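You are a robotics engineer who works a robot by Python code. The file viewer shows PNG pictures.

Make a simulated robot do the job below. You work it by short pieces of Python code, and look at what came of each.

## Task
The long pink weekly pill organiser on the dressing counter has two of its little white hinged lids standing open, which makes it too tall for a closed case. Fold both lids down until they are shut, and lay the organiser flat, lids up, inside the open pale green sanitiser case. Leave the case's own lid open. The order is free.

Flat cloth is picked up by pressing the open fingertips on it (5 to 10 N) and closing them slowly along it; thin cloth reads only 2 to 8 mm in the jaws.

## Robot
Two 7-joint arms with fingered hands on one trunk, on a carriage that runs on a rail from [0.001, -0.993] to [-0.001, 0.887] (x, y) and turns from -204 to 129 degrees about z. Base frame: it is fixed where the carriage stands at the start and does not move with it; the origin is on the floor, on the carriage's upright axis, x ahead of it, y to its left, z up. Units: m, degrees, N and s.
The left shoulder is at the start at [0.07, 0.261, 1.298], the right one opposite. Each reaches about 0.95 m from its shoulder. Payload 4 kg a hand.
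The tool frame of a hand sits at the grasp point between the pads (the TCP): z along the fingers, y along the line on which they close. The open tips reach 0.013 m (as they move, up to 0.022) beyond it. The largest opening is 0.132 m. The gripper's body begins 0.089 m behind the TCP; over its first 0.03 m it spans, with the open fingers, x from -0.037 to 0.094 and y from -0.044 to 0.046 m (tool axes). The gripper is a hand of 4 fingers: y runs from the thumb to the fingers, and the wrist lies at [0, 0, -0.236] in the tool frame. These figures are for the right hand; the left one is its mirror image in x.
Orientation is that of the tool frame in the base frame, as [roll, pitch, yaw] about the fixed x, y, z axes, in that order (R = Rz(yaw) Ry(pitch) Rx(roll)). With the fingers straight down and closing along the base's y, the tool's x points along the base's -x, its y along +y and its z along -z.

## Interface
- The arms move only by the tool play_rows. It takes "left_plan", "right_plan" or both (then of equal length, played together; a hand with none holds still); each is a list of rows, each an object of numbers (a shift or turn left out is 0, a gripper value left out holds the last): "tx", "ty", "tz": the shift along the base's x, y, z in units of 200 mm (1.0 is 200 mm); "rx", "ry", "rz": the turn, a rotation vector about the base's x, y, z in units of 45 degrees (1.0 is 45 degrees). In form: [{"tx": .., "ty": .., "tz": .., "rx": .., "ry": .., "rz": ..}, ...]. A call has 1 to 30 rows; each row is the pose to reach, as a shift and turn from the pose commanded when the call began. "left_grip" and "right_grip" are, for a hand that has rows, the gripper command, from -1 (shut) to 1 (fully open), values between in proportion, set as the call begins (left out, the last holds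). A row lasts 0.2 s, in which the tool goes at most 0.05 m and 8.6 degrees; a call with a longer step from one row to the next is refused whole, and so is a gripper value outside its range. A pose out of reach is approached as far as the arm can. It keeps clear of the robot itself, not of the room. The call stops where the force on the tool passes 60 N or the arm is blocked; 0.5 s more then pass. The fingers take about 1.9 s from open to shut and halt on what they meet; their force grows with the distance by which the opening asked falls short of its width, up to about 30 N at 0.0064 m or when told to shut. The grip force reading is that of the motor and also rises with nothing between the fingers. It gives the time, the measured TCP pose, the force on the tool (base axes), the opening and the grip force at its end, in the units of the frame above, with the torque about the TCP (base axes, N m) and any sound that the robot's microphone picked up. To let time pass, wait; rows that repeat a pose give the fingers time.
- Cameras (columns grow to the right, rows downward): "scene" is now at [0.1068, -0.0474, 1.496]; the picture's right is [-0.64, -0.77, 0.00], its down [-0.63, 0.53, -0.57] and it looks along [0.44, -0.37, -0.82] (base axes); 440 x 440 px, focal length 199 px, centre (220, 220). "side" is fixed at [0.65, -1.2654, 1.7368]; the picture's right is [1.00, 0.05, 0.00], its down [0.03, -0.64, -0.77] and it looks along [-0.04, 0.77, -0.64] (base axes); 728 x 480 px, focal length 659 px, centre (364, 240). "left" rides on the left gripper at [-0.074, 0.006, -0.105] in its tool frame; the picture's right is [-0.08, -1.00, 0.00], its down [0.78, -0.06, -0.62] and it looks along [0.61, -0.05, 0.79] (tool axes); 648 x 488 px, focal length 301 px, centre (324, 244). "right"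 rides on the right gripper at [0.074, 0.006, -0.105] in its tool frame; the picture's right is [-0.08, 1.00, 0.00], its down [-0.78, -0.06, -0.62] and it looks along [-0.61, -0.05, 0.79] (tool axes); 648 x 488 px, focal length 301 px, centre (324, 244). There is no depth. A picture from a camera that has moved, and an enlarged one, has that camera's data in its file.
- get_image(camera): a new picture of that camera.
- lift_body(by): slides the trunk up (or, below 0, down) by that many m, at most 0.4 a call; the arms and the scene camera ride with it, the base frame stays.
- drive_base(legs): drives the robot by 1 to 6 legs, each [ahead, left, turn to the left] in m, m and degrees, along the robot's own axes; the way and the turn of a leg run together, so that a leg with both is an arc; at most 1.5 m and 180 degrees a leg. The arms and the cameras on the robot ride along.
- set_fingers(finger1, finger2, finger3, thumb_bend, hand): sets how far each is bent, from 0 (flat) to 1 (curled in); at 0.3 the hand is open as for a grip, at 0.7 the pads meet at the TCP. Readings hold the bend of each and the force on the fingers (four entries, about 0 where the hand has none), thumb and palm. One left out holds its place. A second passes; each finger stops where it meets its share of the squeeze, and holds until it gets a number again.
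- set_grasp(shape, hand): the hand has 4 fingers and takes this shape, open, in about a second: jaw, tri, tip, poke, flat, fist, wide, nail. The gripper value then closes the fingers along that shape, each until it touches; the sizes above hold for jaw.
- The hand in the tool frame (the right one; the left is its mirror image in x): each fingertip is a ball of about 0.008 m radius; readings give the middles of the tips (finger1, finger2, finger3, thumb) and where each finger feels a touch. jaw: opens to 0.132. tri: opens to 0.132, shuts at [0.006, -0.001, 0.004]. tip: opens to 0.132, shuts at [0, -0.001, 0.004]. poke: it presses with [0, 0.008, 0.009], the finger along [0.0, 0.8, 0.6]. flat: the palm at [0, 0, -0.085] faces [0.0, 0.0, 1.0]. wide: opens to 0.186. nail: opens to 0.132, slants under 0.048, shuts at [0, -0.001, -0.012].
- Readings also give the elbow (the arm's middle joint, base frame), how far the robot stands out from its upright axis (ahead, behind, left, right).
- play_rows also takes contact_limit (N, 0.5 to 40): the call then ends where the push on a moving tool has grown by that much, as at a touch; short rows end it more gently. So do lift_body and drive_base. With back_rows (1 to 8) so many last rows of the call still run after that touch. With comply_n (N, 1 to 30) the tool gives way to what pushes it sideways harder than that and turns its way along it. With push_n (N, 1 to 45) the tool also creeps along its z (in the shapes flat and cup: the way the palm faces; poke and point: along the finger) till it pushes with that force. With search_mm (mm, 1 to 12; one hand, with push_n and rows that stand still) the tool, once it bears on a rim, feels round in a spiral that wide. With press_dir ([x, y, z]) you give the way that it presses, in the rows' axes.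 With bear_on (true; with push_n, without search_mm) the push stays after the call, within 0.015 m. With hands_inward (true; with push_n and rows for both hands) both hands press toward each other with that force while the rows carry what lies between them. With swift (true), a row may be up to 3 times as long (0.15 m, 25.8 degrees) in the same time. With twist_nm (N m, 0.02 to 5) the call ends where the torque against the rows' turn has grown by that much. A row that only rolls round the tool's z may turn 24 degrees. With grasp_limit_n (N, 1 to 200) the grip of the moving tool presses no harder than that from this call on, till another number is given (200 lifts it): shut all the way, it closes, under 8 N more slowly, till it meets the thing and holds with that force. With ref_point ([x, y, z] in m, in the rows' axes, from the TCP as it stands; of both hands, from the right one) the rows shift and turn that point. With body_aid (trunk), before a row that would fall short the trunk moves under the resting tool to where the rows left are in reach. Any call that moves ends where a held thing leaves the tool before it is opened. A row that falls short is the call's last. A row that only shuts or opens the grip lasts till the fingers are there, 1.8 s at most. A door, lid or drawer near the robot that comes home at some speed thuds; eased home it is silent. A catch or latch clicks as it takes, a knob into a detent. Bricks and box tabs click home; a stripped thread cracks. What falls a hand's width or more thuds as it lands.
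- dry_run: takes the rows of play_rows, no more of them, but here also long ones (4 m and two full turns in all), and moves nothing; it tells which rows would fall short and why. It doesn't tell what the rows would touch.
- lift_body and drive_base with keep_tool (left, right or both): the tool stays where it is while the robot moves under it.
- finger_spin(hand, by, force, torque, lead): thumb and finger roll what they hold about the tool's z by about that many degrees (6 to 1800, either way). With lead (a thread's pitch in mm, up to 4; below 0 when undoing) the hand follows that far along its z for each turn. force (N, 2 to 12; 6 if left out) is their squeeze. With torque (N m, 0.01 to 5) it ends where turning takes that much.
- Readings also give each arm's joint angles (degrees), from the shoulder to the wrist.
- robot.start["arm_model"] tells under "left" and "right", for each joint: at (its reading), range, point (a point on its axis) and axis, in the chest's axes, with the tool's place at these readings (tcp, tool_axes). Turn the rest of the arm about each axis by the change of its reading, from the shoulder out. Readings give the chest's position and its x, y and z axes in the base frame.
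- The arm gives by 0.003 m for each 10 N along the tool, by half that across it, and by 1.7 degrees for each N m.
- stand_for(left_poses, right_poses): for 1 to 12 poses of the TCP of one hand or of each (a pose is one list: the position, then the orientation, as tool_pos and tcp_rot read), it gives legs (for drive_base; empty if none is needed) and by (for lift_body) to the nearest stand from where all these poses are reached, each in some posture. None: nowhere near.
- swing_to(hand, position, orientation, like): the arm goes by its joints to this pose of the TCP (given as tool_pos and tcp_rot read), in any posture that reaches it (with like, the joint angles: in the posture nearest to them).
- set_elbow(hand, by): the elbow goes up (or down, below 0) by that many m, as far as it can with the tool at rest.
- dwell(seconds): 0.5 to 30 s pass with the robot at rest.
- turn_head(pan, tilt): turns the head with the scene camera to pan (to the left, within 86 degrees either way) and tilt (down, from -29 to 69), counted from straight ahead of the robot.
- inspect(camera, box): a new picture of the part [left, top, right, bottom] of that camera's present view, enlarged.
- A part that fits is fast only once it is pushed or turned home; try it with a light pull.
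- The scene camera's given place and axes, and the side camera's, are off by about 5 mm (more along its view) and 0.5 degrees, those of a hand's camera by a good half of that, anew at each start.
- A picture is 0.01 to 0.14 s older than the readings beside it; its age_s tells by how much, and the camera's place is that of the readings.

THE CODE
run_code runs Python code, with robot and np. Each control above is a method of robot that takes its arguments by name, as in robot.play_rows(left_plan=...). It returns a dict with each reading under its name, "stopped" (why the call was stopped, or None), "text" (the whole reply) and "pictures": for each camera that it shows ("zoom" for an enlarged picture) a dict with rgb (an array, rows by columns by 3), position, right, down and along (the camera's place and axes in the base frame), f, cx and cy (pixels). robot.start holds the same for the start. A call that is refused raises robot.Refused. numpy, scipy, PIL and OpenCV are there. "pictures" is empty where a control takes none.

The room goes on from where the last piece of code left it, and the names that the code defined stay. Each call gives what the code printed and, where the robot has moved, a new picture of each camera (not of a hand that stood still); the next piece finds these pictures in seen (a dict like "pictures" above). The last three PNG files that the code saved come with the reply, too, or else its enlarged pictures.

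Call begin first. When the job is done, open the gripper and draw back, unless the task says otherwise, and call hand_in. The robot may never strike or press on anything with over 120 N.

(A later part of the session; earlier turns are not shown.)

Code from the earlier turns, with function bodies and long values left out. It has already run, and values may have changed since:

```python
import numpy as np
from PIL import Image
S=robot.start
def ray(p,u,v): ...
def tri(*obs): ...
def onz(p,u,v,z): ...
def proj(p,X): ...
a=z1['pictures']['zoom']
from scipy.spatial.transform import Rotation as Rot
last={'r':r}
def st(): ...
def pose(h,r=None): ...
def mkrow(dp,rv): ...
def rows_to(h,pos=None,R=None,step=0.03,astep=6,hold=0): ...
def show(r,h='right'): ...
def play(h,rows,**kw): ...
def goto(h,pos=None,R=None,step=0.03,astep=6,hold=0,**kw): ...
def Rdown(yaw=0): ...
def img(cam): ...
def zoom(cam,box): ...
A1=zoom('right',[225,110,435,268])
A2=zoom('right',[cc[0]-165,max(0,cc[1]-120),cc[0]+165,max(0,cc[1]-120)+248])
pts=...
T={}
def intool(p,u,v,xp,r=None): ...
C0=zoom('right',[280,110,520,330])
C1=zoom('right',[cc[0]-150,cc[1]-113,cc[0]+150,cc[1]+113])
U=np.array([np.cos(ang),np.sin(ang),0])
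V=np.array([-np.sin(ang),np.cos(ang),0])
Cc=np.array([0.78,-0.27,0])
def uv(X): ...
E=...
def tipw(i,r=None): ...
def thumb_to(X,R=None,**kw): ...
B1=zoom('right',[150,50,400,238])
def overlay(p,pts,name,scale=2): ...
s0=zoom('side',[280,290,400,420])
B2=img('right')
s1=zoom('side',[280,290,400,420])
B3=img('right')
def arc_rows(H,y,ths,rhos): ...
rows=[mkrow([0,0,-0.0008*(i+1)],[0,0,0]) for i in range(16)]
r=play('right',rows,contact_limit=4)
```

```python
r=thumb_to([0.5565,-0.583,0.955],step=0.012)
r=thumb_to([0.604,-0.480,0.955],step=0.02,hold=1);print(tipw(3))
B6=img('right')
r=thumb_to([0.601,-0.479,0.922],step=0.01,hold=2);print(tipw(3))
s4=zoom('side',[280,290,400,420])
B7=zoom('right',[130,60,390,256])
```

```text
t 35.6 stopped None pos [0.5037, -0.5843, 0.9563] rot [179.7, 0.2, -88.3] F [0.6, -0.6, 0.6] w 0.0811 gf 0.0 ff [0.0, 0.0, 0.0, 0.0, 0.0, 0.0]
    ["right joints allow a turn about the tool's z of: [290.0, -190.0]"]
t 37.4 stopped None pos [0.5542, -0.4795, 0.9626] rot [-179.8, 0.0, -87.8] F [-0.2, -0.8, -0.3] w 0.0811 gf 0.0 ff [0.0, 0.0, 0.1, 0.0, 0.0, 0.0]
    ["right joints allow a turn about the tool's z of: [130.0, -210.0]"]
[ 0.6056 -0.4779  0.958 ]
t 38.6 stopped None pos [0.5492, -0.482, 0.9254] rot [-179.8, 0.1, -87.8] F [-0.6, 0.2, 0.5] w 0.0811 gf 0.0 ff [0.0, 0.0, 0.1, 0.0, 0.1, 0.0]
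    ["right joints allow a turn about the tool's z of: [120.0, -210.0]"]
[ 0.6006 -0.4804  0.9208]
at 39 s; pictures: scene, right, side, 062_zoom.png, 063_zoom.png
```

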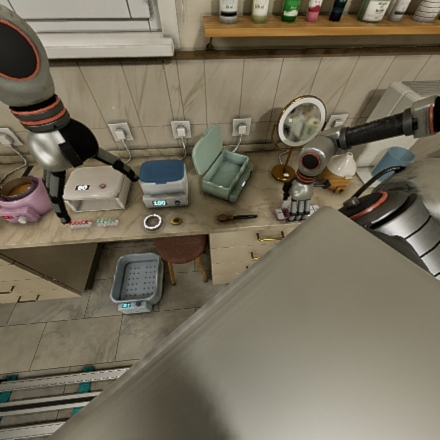

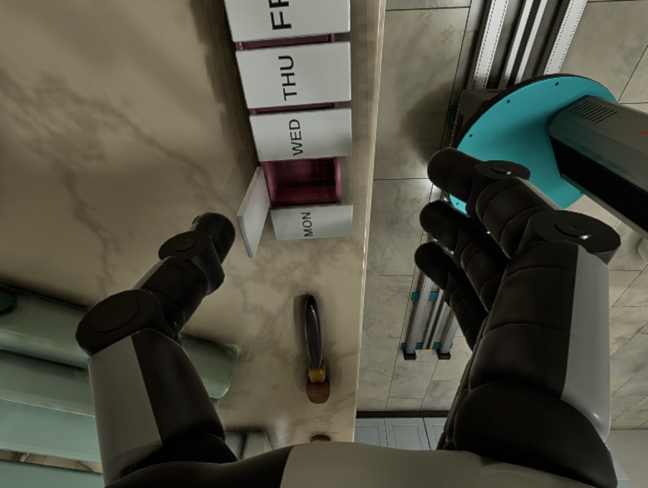

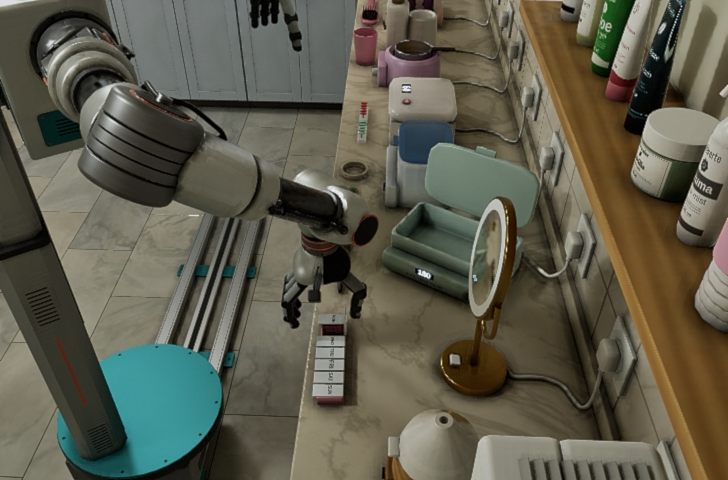

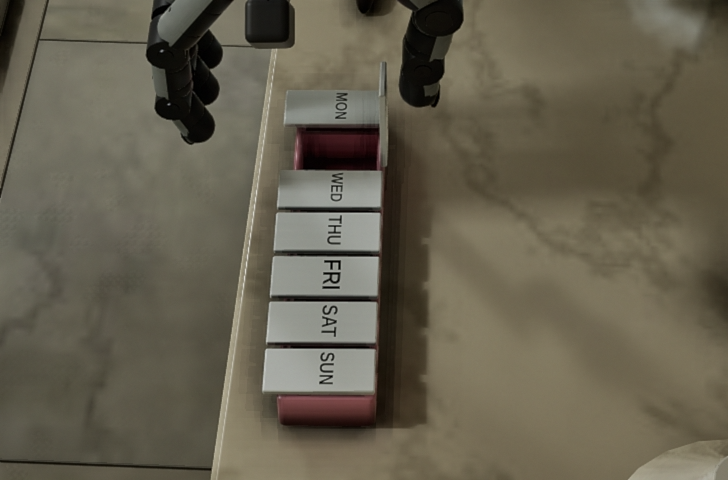

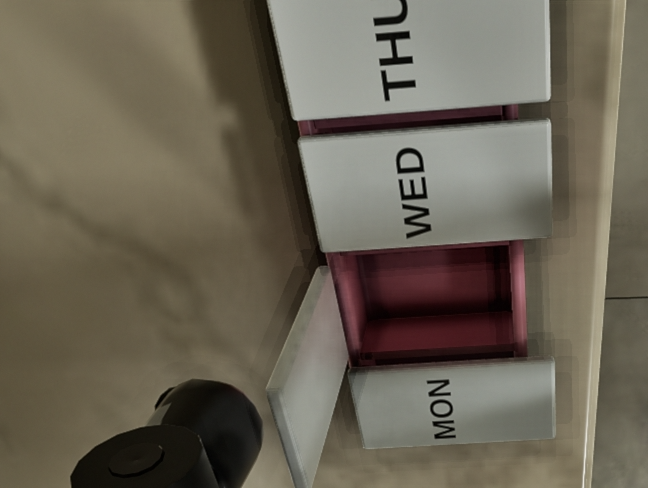

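```python
rows=arc_rows((0.583,0.881),-0.479,np.linspace(92,15,22),np.linspace(0.041,0.034,22))
r=play('right',rows+[rows[-1]]*2,contact_limit=4);print(tipw(3))
s5=zoom('side',[280,290,400,420])
B8=zoom('right',[130,130,390,326])
```

```text
t 43.7 stopped None pos [0.5002, -0.482, 0.9043] rot [-179.8, 0.1, -87.8] F [0.1, -0.7, -0.6] w 0.0811 gf 0.1 ff [0.0, 0.1, 0.0, 0.1, 0.0, 0.0]
    ["right joints allow a turn about the tool's z of: [120.0, -220.0]"]
[ 0.5516 -0.4804  0.8997]
at 44 s; pictures: scene, right, side, 066_zoom.png, 067_zoom.png
```

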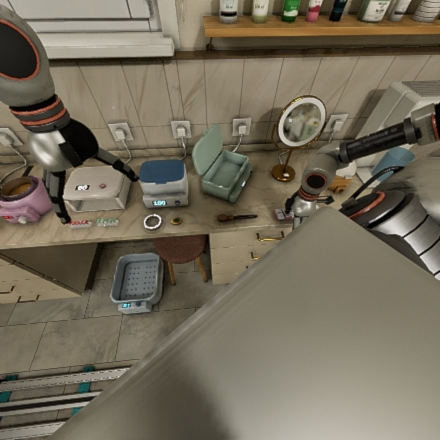

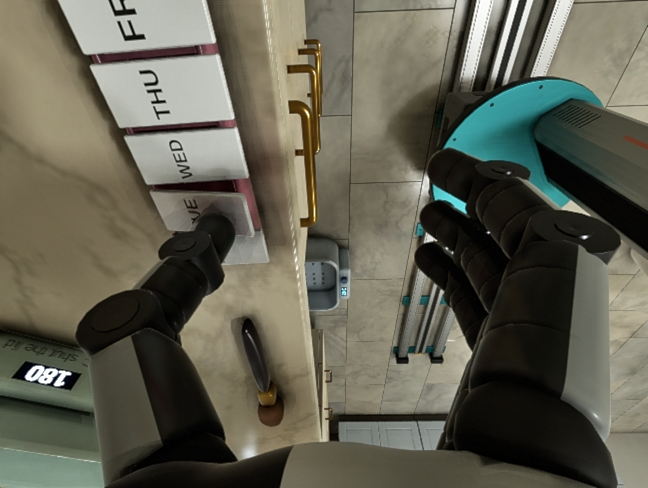

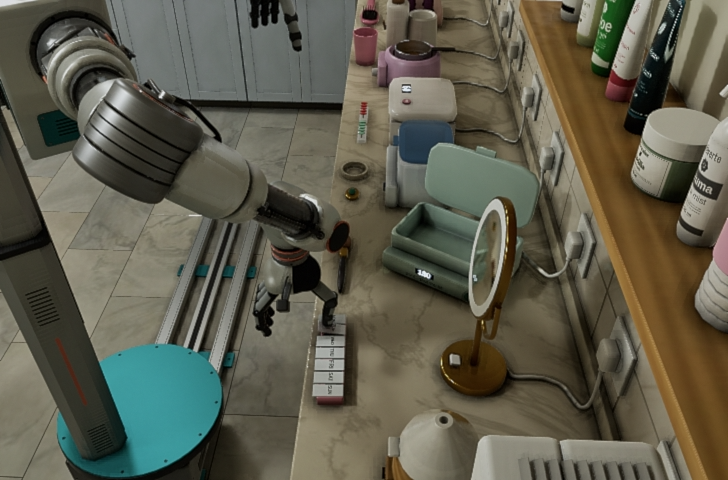

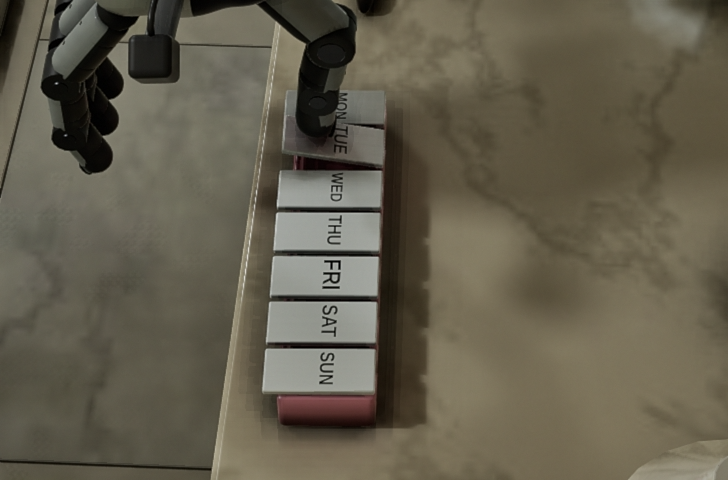

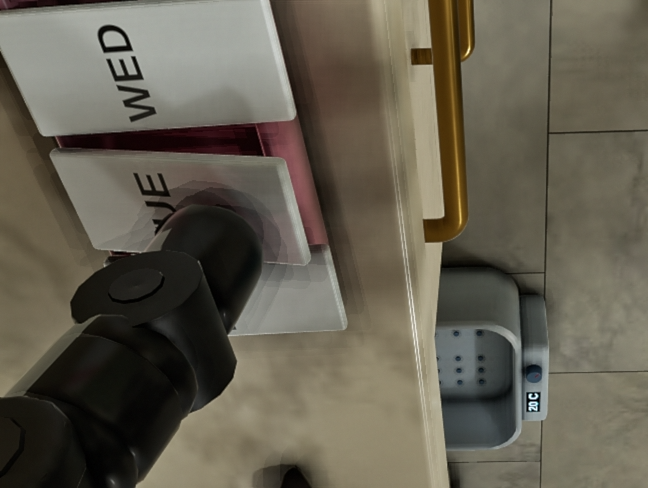

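```python
rows=[mkrow([0,0,-0.0008*(i+1)],[0,0,0]) for i in range(20)]
r=play('right',rows,contact_limit=4);print(tipw(3))
r=goto('right',np.array(r['right_tool_pos'])+[0,0,0.05],step=0.012)
r=goto('right',[0.562,-0.56,0.965],Rdown(92),step=0.02,hold=2)
s6=zoom('side',[280,290,400,420])
B9f=img('right')
B9=zoom('right',[170,20,510,290])
```

```text
t 47.1 stopped stopped in row 14 (right hand): the force on the tool changed by as much as was asked; the commanded pose now lies on the row's line, as far along as the tool got pos [0.5031, -0.481, 0.897] rot [-179.6, 0.0, -87.7] F [0.1, 0.8, 0.4] w 0.0812 gf 0.1 ff [0.0, 0.1, 0.0, 0.0, 0.7, 0.0]
    ["right joints allow a turn about the tool's z of: [120.0, -220.0]", 'heard: click', "stopped in row 14 (right hand): the force on the tool changed by as much as was asked; the commanded pose now lies on the row's line, as far along as the tool got", 'right_touch: [-, -, -, [0.0003, -0.0564, 0.0128]]']
[ 0.5545 -0.4793  0.8926]
t 48.4 stopped None pos [0.5029, -0.4819, 0.9452] rot [-179.7, 0.0, -87.7] F [0.0, -0.5, -0.2] w 0.0815 gf 0.2 ff [0.0, 0.0, 0.0, 0.0, 0.0, 0.0]
    ["right joints allow a turn about the tool's z of: [120.0, -220.0]"]
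t 49.8 stopped None pos [0.5627, -0.5612, 0.9645] rot [180.0, 0.1, -88.1] F [0.1, -0.2, 0.4] w 0.0815 gf 0.0 ff [0.1, 0.1, 0.1, 0.1, 0.0, 0.0]
    ["right joints allow a turn about the tool's z of: [280.0, -190.0]"]
at 50 s; pictures: scene, right, side, 072_zoom.png, 074_zoom.png
```

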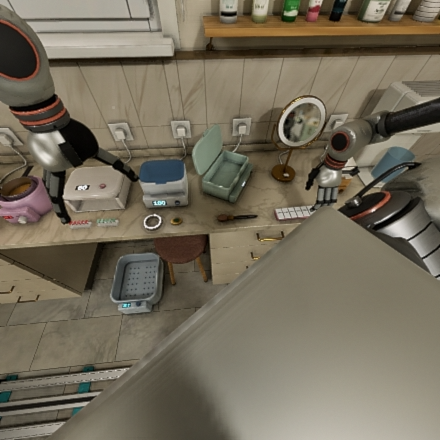

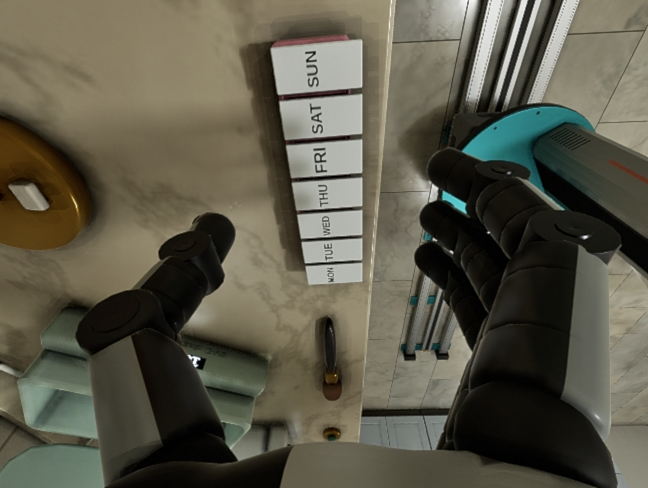

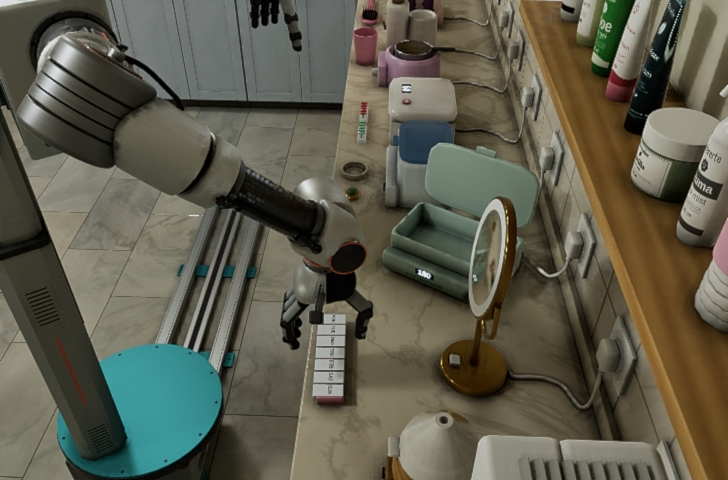

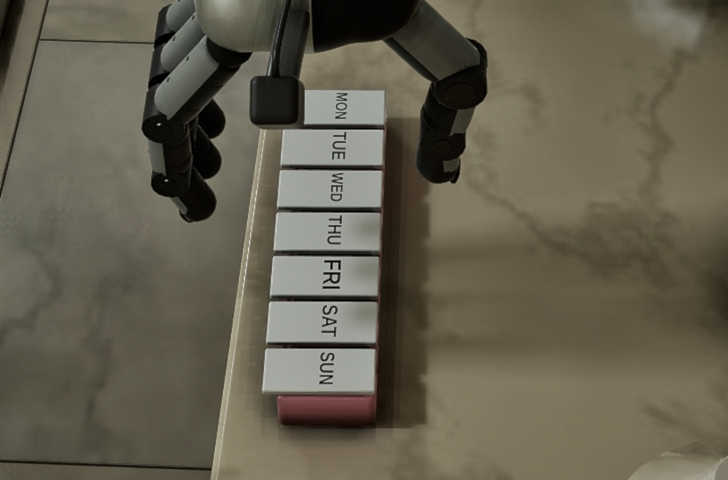

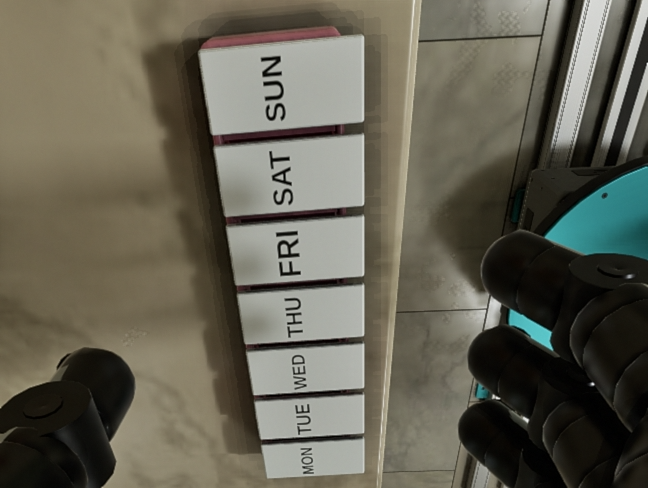

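```python
from scipy.optimize import least_squares
obs={k:list(v[:3]) for k,v in pts.items() if k[:3] in('SUN','MON','FRI','WED')}
for k,p_ in {'SUN b-':(199,50),'SUN f-':(364,35),'SUN f+':(364,121),'SUN b+':(212,135),'MON b+':(266,477),'MON f+':(364,473),'FRI b-':(225,225),'FRI f-':(364,215),'WED f+':(364,388),'WED b+':(253,395),'MON f-':(364,437),'MON b-':(261,443)}.items(): obs[k].append((B9,*p_))
for k,p_ in {'SUN b-':(591,201),'SUN f-':(1011,169),'SUN f+':(1017,376),'SUN b+':(624,406),'FRI b-':(666,625),'FRI f-':(1023,601)}.items(): obs[k].append((B1,p_[0]/2,p_[1]/2))
views=[a,A1,A2,B9,B1]
def corr(p,c,extra=np.zeros(6)):
    M=np.array([p['right'],p['down'],p['along']]).T
    M2=Rot.from_rotvec(extra[3:]).as_matrix()@M@Rot.from_rotvec(c[3:6]).as_matrix()
    q=dict(p);q['position']=np.array(p['position'])+M@c[:3]+extra[:3];q['right'],q['down'],q['along']=M2.T
    return q
# nominal camera in the tool frame, and the finger balls seen in it
ct=dict(position=[0.074,0.006,-0.105],f=300.7,cx=324,cy=244)
Rt=Rot.from_euler('xyz',S['right_tcp_rot'],degrees=True)
for k in('right','down','along'): ct[k]=Rt.inv().apply(S['pictures']['right'][k])
tips=[([0.023,0.0285,0.005],(397.3,173)),([0,0.0285,0.005],(392.7,222.4)),([-0.023,0.0285,0.005],(391,260.8)),([0,-0.0302,0.004],(260.9,229.3))]
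names=list(obs)
def res(x):
    c=x[:6];ex=x[6:36].reshape(5,6);Pn=x[36:].reshape(-1,2);out=[]
    cv={id(v):corr(v,c,ex[i]) for i,v in enumerate(views)}
    for n,P_ in zip(names,Pn):
        for v,u_,v_ in obs[n]: out+=list((proj(cv[id(v)],[*P_,0.8832])-[u_,v_])/1.5)
    q=corr(ct,c)
    for X,p_ in tips: out+=list((proj(q,X)-p_)/2.0)
    out+=list(c[:3]/0.003)+list(c[3:]/np.radians(0.3))
    out+=list((ex[:,:3]/0.0006).ravel())+list((ex[:,3:]/np.radians(0.12)).ravel())
    return np.array(out)
x0=np.r_[np.zeros(36),np.array([T[n][:2] for n in names]).ravel()]
sol=least_squares(res,x0,x_scale=0.001);CAL=sol.x[:6]
print(CAL[:3],np.degrees(CAL[3:]),np.sqrt(np.mean(sol.fun**2)));print(sol.x[6:36].reshape(5,6))
TT={n:np.r_[p_,0.8832] for n,p_ in zip(names,sol.x[36:].reshape(-1,2))}
for n in names: print(n,TT[n])
for z in (0.92,0.925,0.93):
    print(z)
    for k,v in E.items(): print('  ',k,[uv(onz(corr(o[0],CAL),*o[1:],z)) for o in v])
x,e_=tri((corr(C0,CAL),265,389),(corr(C1,CAL),404,333));print('floor corner',x,e_,uv(x))
```

```text
[-0.0027 -0.0008 -0.0019] [-0.1256  0.2183 -0.0521] 0.42448785640362396
[[ 0.0002  0.0001 -0.      0.0001 -0.0004  0.0005]
 [ 0.0003  0.0001 -0.0003  0.0004 -0.0001  0.0008]
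 [ 0.      0.      0.0003  0.0001 -0.0003 -0.0001]
 [-0.0003 -0.0001  0.0002  0.0003  0.0004  0.0001]
 [-0.0002 -0.      0.0003  0.0002  0.0006 -0.0004]]
SUN f- [ 0.5403 -0.6222  0.8832]
SUN f+ [ 0.5395 -0.5999  0.8832]
SUN b- [ 0.5877 -0.6207  0.8832]
SUN b+ [ 0.5872 -0.5984  0.8832]
FRI f- [ 0.5382 -0.571   0.8832]
FRI b- [ 0.586  -0.5696  0.8832]
WED f+ [ 0.5356 -0.4974  0.8832]
WED b+ [ 0.5837 -0.4956  0.8832]
MON f+ [ 0.5337 -0.4462  0.8832]
MON f- [ 0.5343 -0.4685  0.8832]
MON b+ [ 0.5817 -0.4437  0.8832]
MON b- [ 0.5821 -0.4662  0.8832]
0.92
   near [array([-0.0995, -0.0452]), array([-0.0989,  0.0567]), array([-0.1014, -0.0404]), array([-0.0992,  0.0565])]
   front [array([-0.0917, -0.0541]), array([ 0.1141, -0.0558]), array([-0.0935, -0.0508]), array([ 0.1081, -0.051 ])]
   lid [array([-0.0855,  0.0672]), array([0.1179, 0.0623]), array([-0.0923,  0.068 ]), array([0.1071, 0.0669])]
   far [array([ 0.1237, -0.0482]), array([0.1274, 0.0566]), array([ 0.1227, -0.0404]), array([0.1248, 0.052 ])]
0.925
   near [array([-0.1021, -0.0447]), array([-0.1016,  0.0555]), array([-0.1026, -0.0429]), array([-0.1004,  0.0525])]
   front [array([-0.0946, -0.0534]), array([ 0.1077, -0.055 ]), array([-0.0948, -0.0532]), array([ 0.1038, -0.0534])]
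   lid [array([-0.0884,  0.0658]), array([0.1113, 0.0609]), array([-0.0936,  0.0638]), array([0.1028, 0.0627])]
   far [array([ 0.117 , -0.0476]), array([0.1207, 0.0554]), array([ 0.1181, -0.043 ]), array([0.1202, 0.048 ])]
0.93
   near [array([-0.1048, -0.0441]), array([-0.1043,  0.0543]), array([-0.1037, -0.0455]), array([-0.1016,  0.0485])]
   front [array([-0.0974, -0.0527]), array([ 0.1012, -0.0543]), array([-0.096 , -0.0556]), array([ 0.0995, -0.0558])]
   lid [array([-0.0913,  0.0644]), array([0.1048, 0.0596]), array([-0.0949,  0.0596]), array([0.0985, 0.0585])]
   far [array([ 0.1104, -0.047 ]), array([0.114 , 0.0542]), array([ 0.1136, -0.0455]), array([0.1156, 0.0441])]
floor corner [ 0.9014 -0.2762  0.8838] [0.0011213407209124749, 0.0011213407209124356] [0.1082 0.0554]
at 50 s; pictures: none, as the robot has not moved
```

```python
def cimg(cam='right'): 
    p=img(cam);return corr(p,CAL) if cam=='right' else p
r=goto('right',[0.5625,-0.533,0.915],Rdown(92),step=0.012,hold=3,right_grip=-0.02)
print(r['right_fingertips'],[tipw(i) for i in range(4)])
r=goto('right',[0.5625,-0.533,0.880],Rdown(92),step=0.005,hold=1,contact_limit=3)
print([tipw(i) for i in range(4)])
s7=zoom('side',[270,290,390,420])
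```

```text
t 51.5 stopped None pos [0.5604, -0.5308, 0.9143] rot [180.0, 0.0, -88.1] F [-0.6, 0.1, 0.5] w 0.0637 gf 0.1 ff [0.0, 0.0, 0.0, 0.1, 0.0, 0.1]
    ["right joints allow a turn about the tool's z of: [140.0, -200.0]"]
[[0.0228, 0.0405, 0.0056], [-0.0003, 0.0399, 0.0051], [-0.023, 0.0401, 0.005], [0.0, -0.0414, 0.0043]] [array([ 0.5207, -0.5549,  0.9087]), array([ 0.5205, -0.5318,  0.9092]), array([ 0.5196, -0.5091,  0.9093]), array([ 0.6018, -0.5294,  0.91  ])]
t 53.3 stopped None pos [0.5624, -0.535, 0.8816] rot [179.5, -0.3, -88.2] F [0.6, -0.2, -0.9] w 0.0641 gf 0.0 ff [0.1, 0.0, 0.0, 0.0, 0.0, 0.1]
    ["right joints allow a turn about the tool's z of: [140.0, -200.0]"]
[array([ 0.5226, -0.5591,  0.8765]), array([ 0.5225, -0.536 ,  0.8768]), array([ 0.5216, -0.5133,  0.8768]), array([ 0.6037, -0.5337,  0.8769])]
at 53 s; pictures: scene, right, side, 078_zoom.png
```

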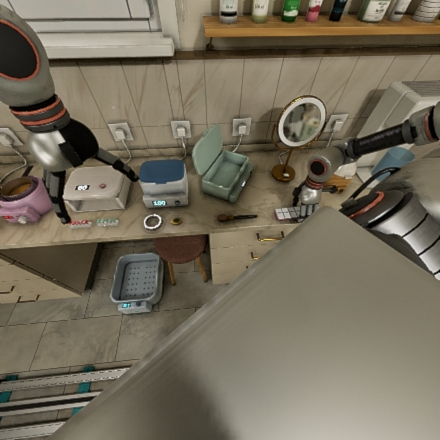

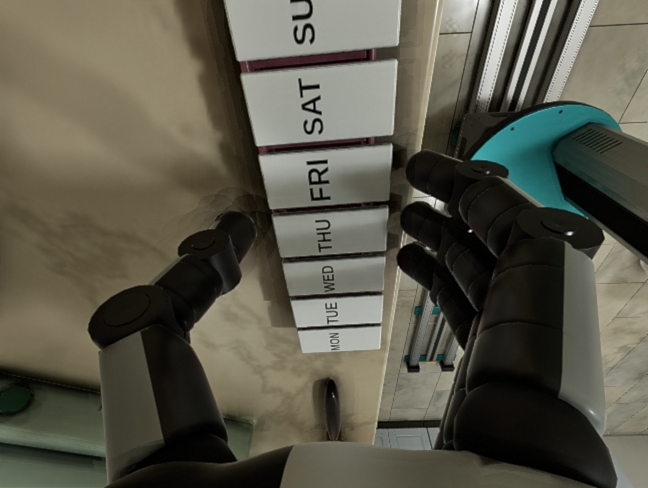

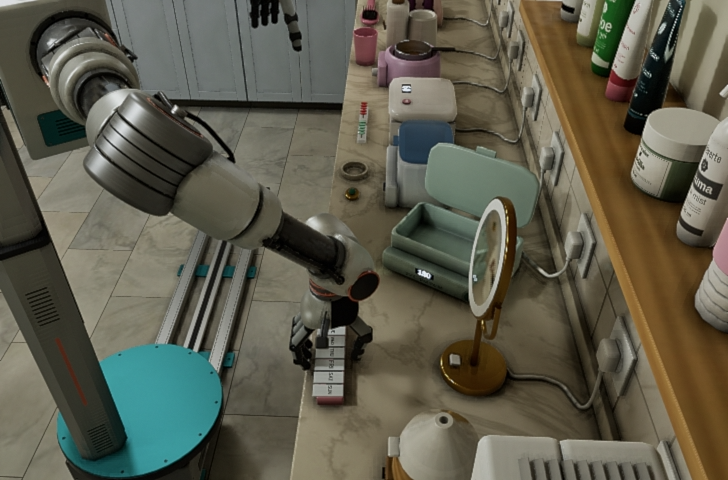

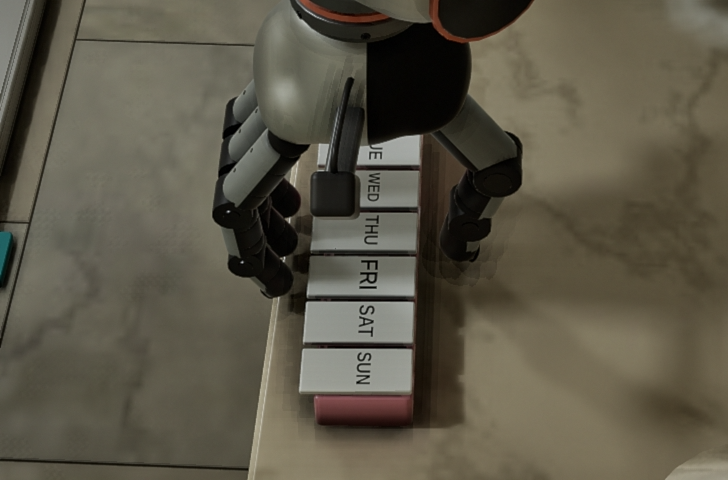

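```python
rows=[mkrow([0.0005*min(1,(i+1)/4),0.002*min(1,(i+1)/4),-0.001*(i+1)],[0,0,0]) for i in range(20)]
r=play('right',rows,contact_limit=2.5);print([tipw(i) for i in range(4)])
s8=zoom('side',[270,290,390,420])
```

```text
t 55.8 stopped stopped in row 10 (right hand): the force on the tool changed by as much as was asked; the commanded pose now lies on the row's line, as far along as the tool got pos [0.5639, -0.532, 0.8752] rot [179.5, -0.2, -88.1] F [0.0, 0.2, 0.5] w 0.0639 gf 0.0 ff [0.1, 0.2, 0.1, 0.0, 0.1, 0.1]
    ["right joints allow a turn about the tool's z of: [140.0, -200.0]", "stopped in row 10 (right hand): the force on the tool changed by as much as was asked; the commanded pose now lies on the row's line, as far along as the tool got"]
[array([ 0.5241, -0.5561,  0.87  ]), array([ 0.524 , -0.533 ,  0.8704]), array([ 0.523 , -0.5104,  0.8705]), array([ 0.6052, -0.5306,  0.8705])]
at 56 s; pictures: scene, right, side, 081_zoom.png
```

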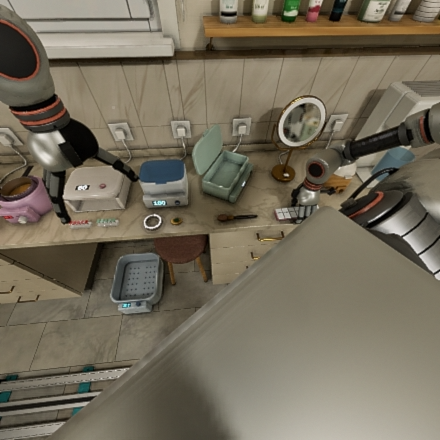

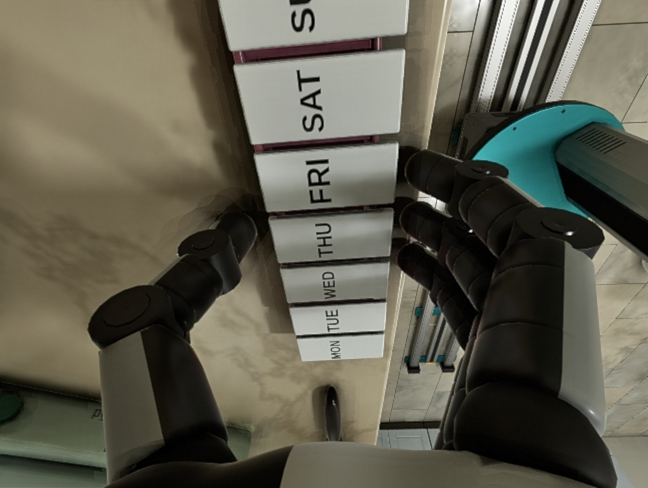

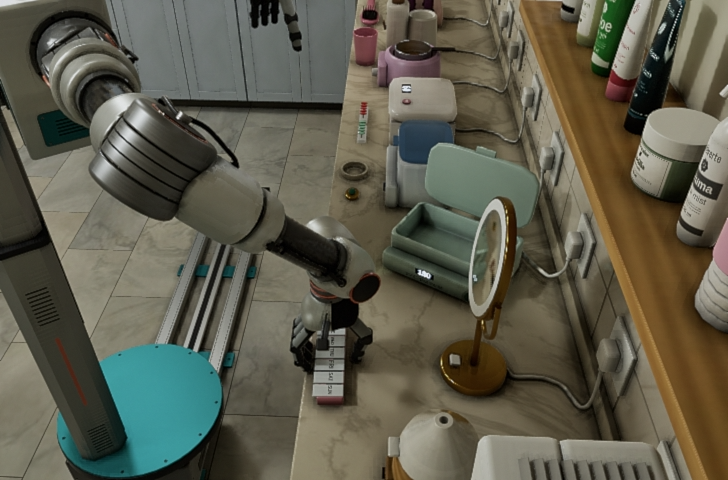

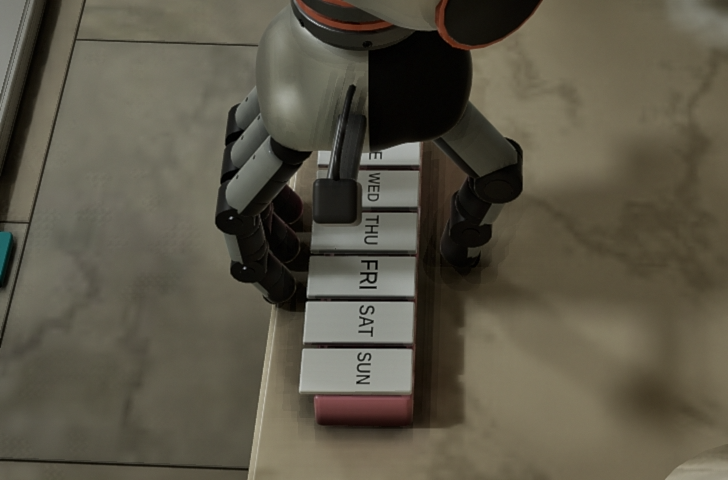

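```python
Rg=Rot.from_rotvec(np.radians(-6)*np.array([-np.sin(np.radians(2)),np.cos(np.radians(2)),0]))*Rdown(92.1)
# lift a little and narrow the opening
r=goto('right',np.array(r['right_tool_pos'])+[-0.001,0,0.004],hold=2,right_grip=-0.16)
print([tipw(i) for i in range(4)])
mid=np.array([0.5635,-0.533,0.8748])   # middle between the tips
tgt=mid-Rg.apply([0,-0.001,0.0047])
r=goto('right',tgt,Rg,astep=1.5,hold=2,contact_limit=3)
print(tgt,[tipw(i) for i in range(4)])
s9=zoom('side',[270,290,390,420])
```

```text
t 56.8 stopped None pos [0.5619, -0.532, 0.8784] rot [179.7, -0.2, -88.2] F [0.5, -0.7, 0.4] w 0.051 gf 0.0 ff [0.0, 0.0, 0.0, 0.0, 0.1, 0.0]
    ["right joints allow a turn about the tool's z of: [140.0, -200.0]"]
[array([ 0.5287, -0.5563,  0.8733]), array([ 0.5277, -0.5332,  0.8739]), array([ 0.5273, -0.5096,  0.8736]), array([ 0.5961, -0.5307,  0.8752])]
t 58.3 stopped None pos [0.5631, -0.5338, 0.8776] rot [-174.2, -0.1, -87.8] F [-1.0, -0.3, 1.2] w 0.0551 gf 0.1 ff [0.0, 0.0, 0.0, 0.0, 0.0, 0.1]
    ["right joints allow a turn about the tool's z of: [130.0, -210.0]"]
[ 0.562  -0.5331  0.8794] [array([ 0.5295, -0.5584,  0.869 ]), array([ 0.5279, -0.5356,  0.8693]), array([ 0.5283, -0.5128,  0.8689]), array([ 0.6004, -0.5328,  0.8789])]
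at 58 s; pictures: scene, right, side, 085_zoom.png
```

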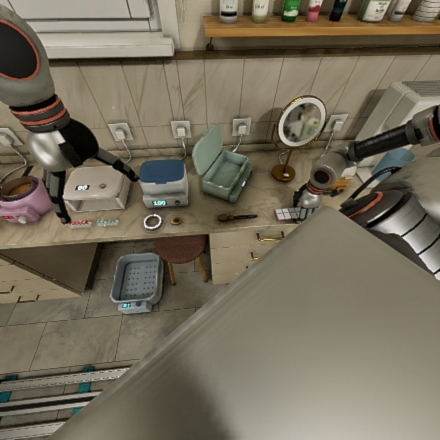

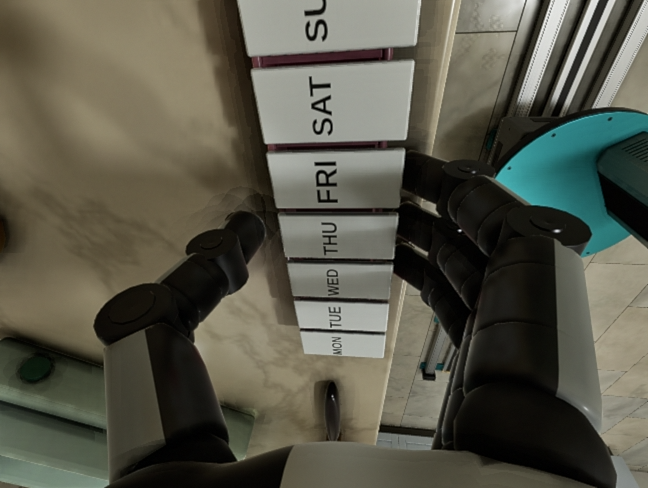

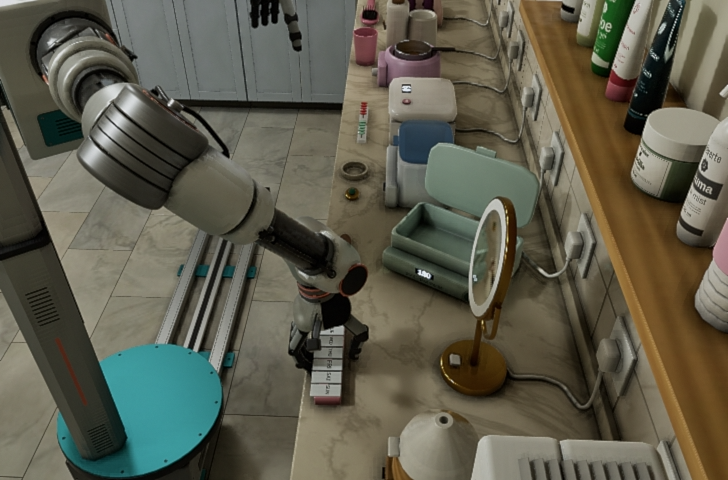

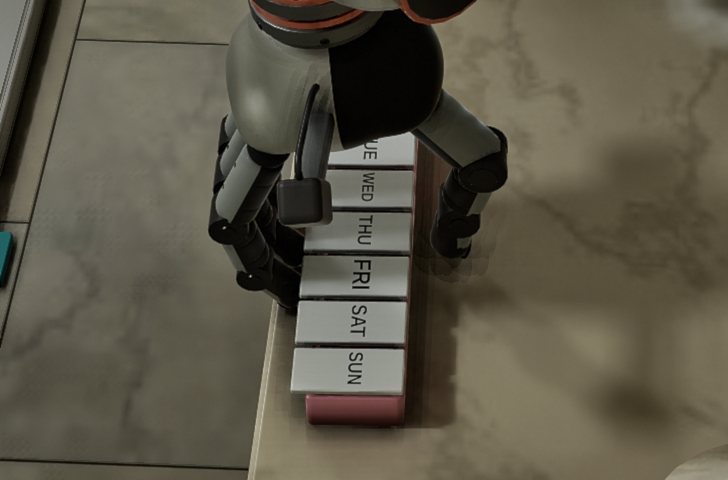

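```python
ax=np.array([-np.sin(np.radians(2)),np.cos(np.radians(2)),0])
r=play('right',[mkrow([-0.0015,0.0005,-0.0004],ax*1.2)]*2)
print([tipw(i) for i in range(4)])
r=play('right',[mkrow([0,0,0],[0,0,0])]*6,right_grip=-1,grasp_limit_n=6)
print(r['right_fingertips'],[tipw(i) for i in range(4)])
s10=zoom('side',[270,290,390,420])
B10=zoom('right',[200,110,500,336])
```

```text
t 58.8 stopped None pos [0.5615, -0.5325, 0.8773] rot [-175.1, 0.1, -87.8] F [-0.1, -0.5, 0.9] w 0.0553 gf 0.1 ff [0.0, 0.4, 0.0, 0.0, 0.0, 0.0]
    ["right joints allow a turn about the tool's z of: [130.0, -210.0]", 'right_touch: [-, [0.0003, 0.0353, 0.0143], -, -]']
[array([ 0.5278, -0.5571,  0.8692]), array([ 0.5262, -0.5342,  0.8696]), array([ 0.5265, -0.5115,  0.8692]), array([ 0.5989, -0.5315,  0.878 ])]
t 60.8 stopped None pos [0.5614, -0.5326, 0.8772] rot [-175.1, 0.1, -87.8] F [-0.6, 0.1, -0.4] w 0.0395 gf 6.2 ff [1.9, 1.8, 1.8, 0.0, 5.5, 0.0]
    ["right joints allow a turn about the tool's z of: [130.0, -210.0]", 'right_touch: [[0.0227, 0.0195, 0.0055], [-0.0003, 0.0192, 0.0059], [-0.0226, 0.02, 0.0051], [-0.0001, -0.0225, 0.0025]]']
[[0.023, 0.0265, 0.0049], [-0.0002, 0.0277, 0.0054], [-0.0231, 0.0266, 0.0052], [0.0005, -0.0293, 0.0028]] [array([ 0.5363, -0.5566,  0.87  ]), array([ 0.5343, -0.5334,  0.8695]), array([ 0.5345, -0.5105,  0.8698]), array([ 0.5908, -0.532 ,  0.8769])]
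at 61 s; pictures: scene, right, side, 089_zoom.png, 090_zoom.png
```

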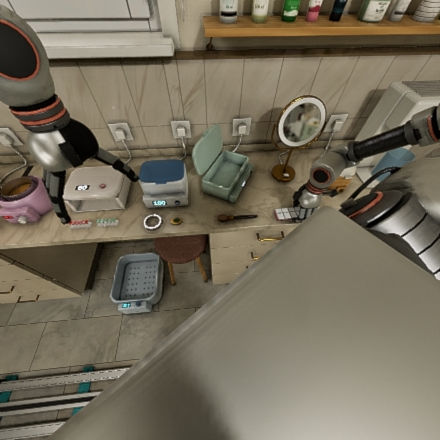

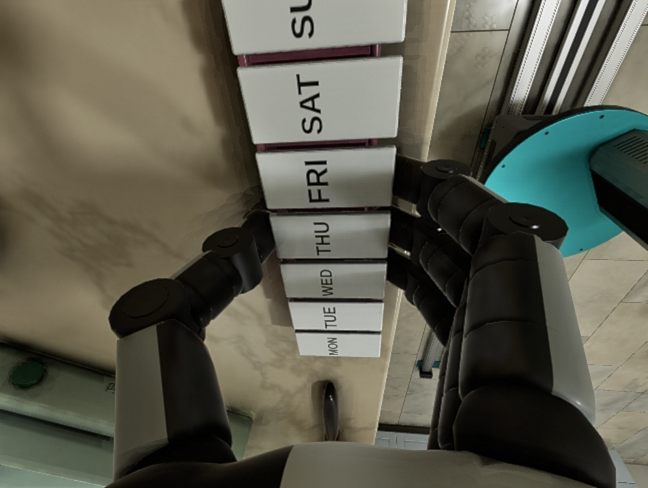

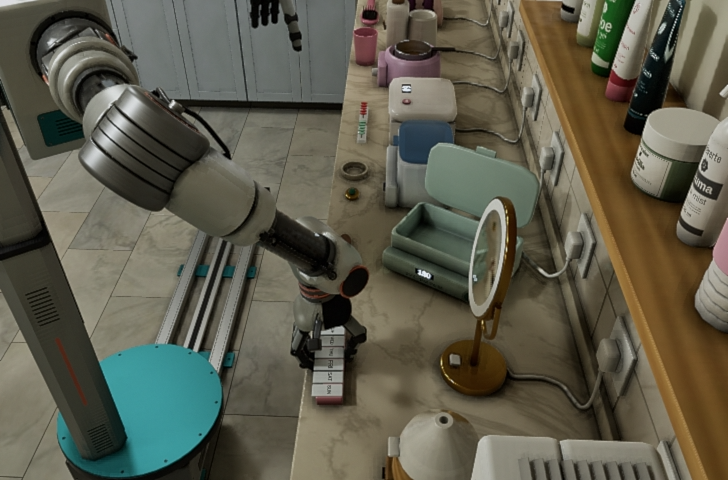

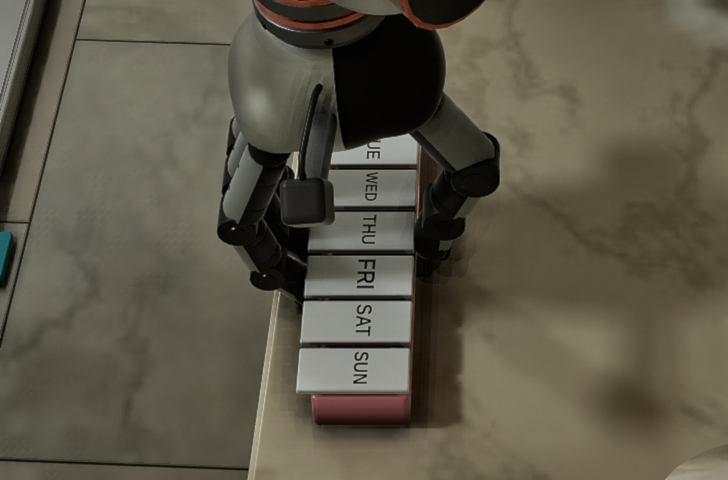

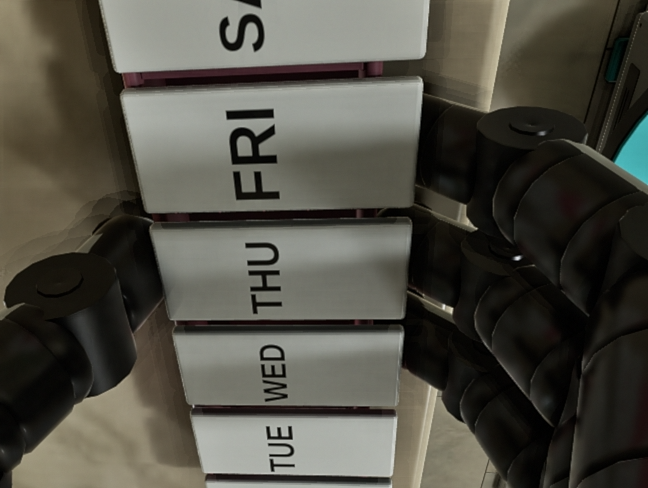

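```python
Pg,Rg=pose('right')
Bg=cimg()
r=goto('right',Pg+[0,0,0.02],step=0.004)
r=goto('right',Pg+[0,0,0.092],step=0.012,hold=1)
print(r['right_fingertips'])
Rc=Rot.from_euler('z',57.2,degrees=True)*Rg
P0,R0=pose('right')
def rel(P,R): return mkrow(np.array(P)-P0,np.degrees((R*R0.inv()).as_rotvec()))
Pc=Cc+0.006*U+0.008*V
print(Pc)
dr=robot.dry_run(right_plan=[rel([0.60,-0.37,0.97],Rc),rel([0.70,-0.28,0.97],Rc),rel(Pc+[0,0,0.965],Rc),rel(Pc+[0,0,0.89],Rc)]);print(dr['text'])
s11=zoom('side',[270,230,390,380])
```

```text
t 62.4 stopped None pos [0.5608, -0.5318, 0.899] rot [-175.1, 0.1, -87.8] F [-0.3, 0.2, -0.4] w 0.0392 gf 6.3 ff [1.9, 1.8, 1.8, 0.0, 5.5, 0.0]
    ["right joints allow a turn about the tool's z of: [130.0, -210.0]", 'right_touch: [[0.0231, 0.02, 0.0056], [0.0001, 0.0197, 0.0065], [-0.0237, 0.0202, 0.006], [-0.0011, -0.0219, 0.0025]]']
t 64.0 stopped None pos [0.5608, -0.5342, 0.9677] rot [-175.1, 0.0, -87.9] F [0.6, 0.1, -1.0] w 0.0392 gf 6.1 ff [1.9, 1.8, 1.8, 0.1, 5.5, 0.1]
    ["right joints allow a turn about the tool's z of: [280.0, -200.0]", 'right_touch: [[0.0234, 0.0195, 0.0057], [0.0005, 0.0202, 0.0065], [-0.0231, 0.0201, 0.0063], [0.0002, -0.0218, 0.0022]]']
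[[0.023, 0.0265, 0.0049], [-0.0002, 0.0277, 0.0054], [-0.0231, 0.0266, 0.0052], [0.0005, -0.0293, 0.0028]]
[ 0.7892 -0.2661  0.    ]
every row is in reach
right fingertips at the last pose, as now bent (base frame): [[0.796, -0.3, 0.884], [0.777, -0.288, 0.884], [0.757, -0.277, 0.884], [0.805, -0.24, 0.89]]
at 64 s; pictures: scene, right, side, 096_zoom.png
```

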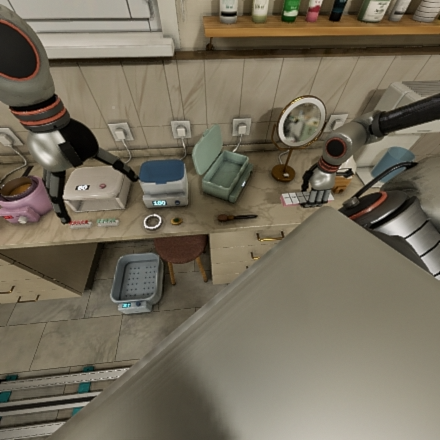

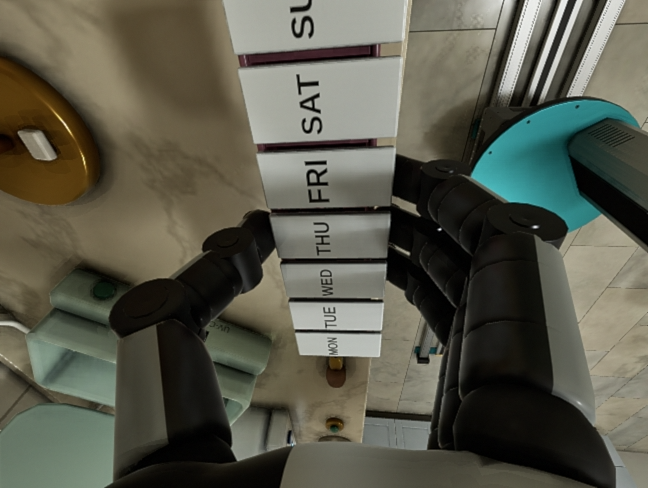

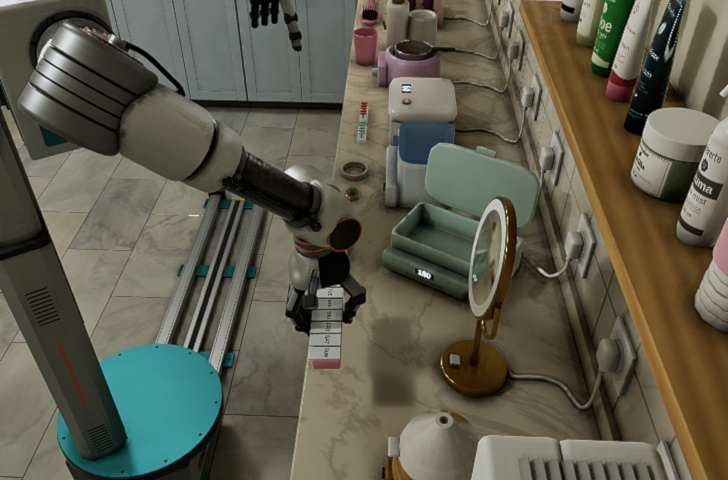

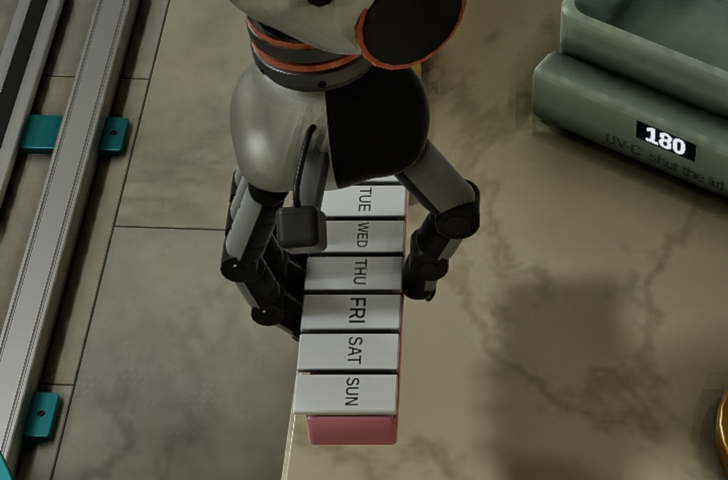

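```python
r=goto('right',[0.61,-0.37,0.972],Rc,step=0.015,astep=4)
print(r['right_joint angles'],r['right_elbow'])
r=goto('right',[0.705,-0.275,0.972],Rc,step=0.015,hold=2)
print(r['right_joint angles'],r['right_elbow'])
H1=cimg()
```

```text
t 67.5 stopped None pos [0.6094, -0.3712, 0.9736] rot [-175.3, 0.2, -30.7] F [-0.1, 0.6, -1.0] w 0.0392 gf 5.9 ff [1.8, 1.9, 1.8, 0.0, 5.4, 0.1]
    ["right joints allow a turn about the tool's z of: [170.0, -160.0]", 'right_touch: [[0.0231, 0.02, 0.006], [0.0, 0.0202, 0.0062], [-0.0234, 0.0198, 0.0056], [0.0001, -0.0229, 0.0025]]']
[26.1, 90.4, -41.4, 109.2, -94.1, 70.8, -5.7] [0.436, -0.666, 1.2943]
t 70.2 stopped None pos [0.7062, -0.274, 0.9723] rot [-175.1, 0.0, -30.2] F [-0.2, 0.0, -1.1] w 0.0392 gf 5.8 ff [1.9, 1.8, 1.8, 0.0, 5.3, 0.0]
    ["right joints allow a turn about the tool's z of: [190.0, -160.0]", 'right_touch: [[0.0228, 0.021, 0.0048], [0.0001, 0.0199, 0.0065], [-0.0228, 0.0199, 0.0051], [-0.0001, -0.0219, 0.0028]]']
[43.2, 64.0, -39.8, 88.1, -108.1, 90.7, -10.9] [0.507, -0.5641, 1.1826]
at 70 s; pictures: scene, right, side
```

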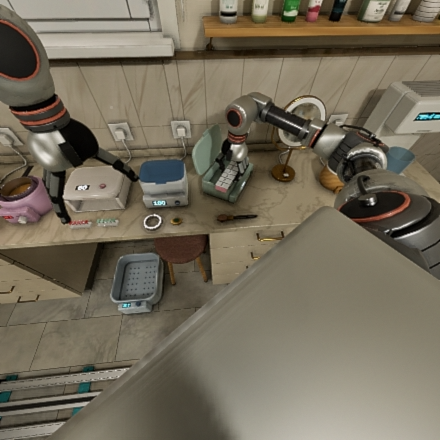

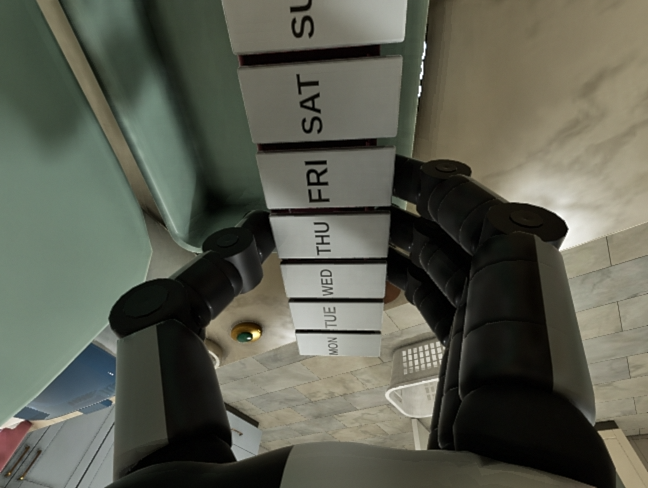

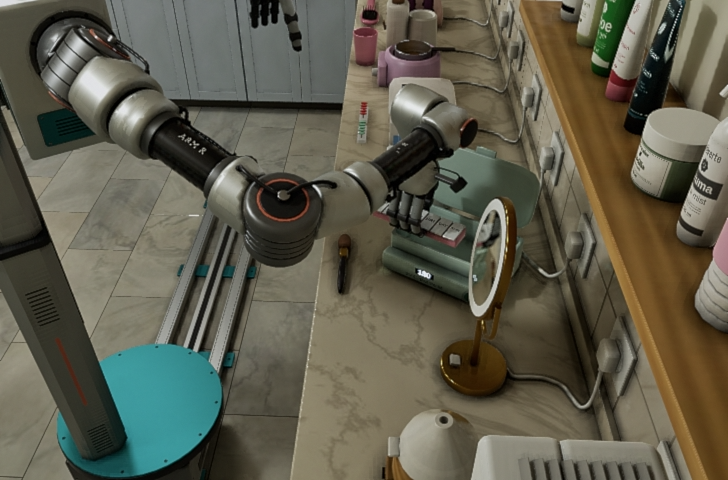

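```python
r=robot.set_elbow(hand='right',by=0.12);last['r']=r;show(r);print(r['right_joint angles'],r['right_elbow'])
r=goto('right',Pc+[0,0,0.966],Rc,step=0.01,hold=2,contact_limit=5)
print(r['right_joint angles'],r['right_elbow'])
H2=cimg()
def W(u,v,z): return Cc+u*U+v*V+np.array([0,0,z])
def vf(u): return -0.0533-0.004*(u+0.095)
def vl(u): return 0.0648-0.015*(u+0.09)
rim=[W(u,vf(u),0.925) for u in np.linspace(-0.102,0.118,23)]+[W(u,vl(u),0.925) for u in np.linspace(-0.102,0.118,23)]+[W(u,v,0.925) for u in(-0.102,0.118) for v in np.linspace(-0.053,0.063,12)]
overlay(H2,rim,'h2.png')
overlay(H1,rim,'h1.png')
```

```text
t 72.2 stopped None pos [0.7062, -0.2739, 0.972] rot [-175.1, 0.0, -30.2] F [-0.1, 0.5, -1.3] w 0.0392 gf 5.4 ff [1.9, 1.7, 1.7, 0.1, 5.2, 0.0]
    ['right_touch: [[0.0236, 0.0198, 0.0047], [-0.0004, 0.0197, 0.0062], [-0.0225, 0.0194, 0.0064], [-0.0007, -0.0215, 0.0024]]']
[93.6, 68.8, -111.5, 87.2, -87.1, 67.1, -7.9] [0.5273, -0.5599, 1.3056]
t 76.2 stopped None pos [0.7897, -0.2644, 0.9658] rot [-175.1, 0.0, -30.6] F [-0.9, 0.9, -0.9] w 0.0392 gf 6.2 ff [1.8, 1.7, 1.8, 0.0, 5.2, 0.0]
    ["right joints allow a turn about the tool's z of: [190.0, -150.0]", 'right_touch: [[0.023, 0.0197, 0.0053], [0.0007, 0.0194, 0.0049], [-0.0223, 0.0202, 0.0043], [-0.0005, -0.0217, 0.0029]]']
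[89.2, 59.9, -108.6, 65.9, -80.5, 67.8, -20.8] [0.5551, -0.507, 1.2948]
at 76 s; pictures: scene, right, side, h2.png, h1.png
```

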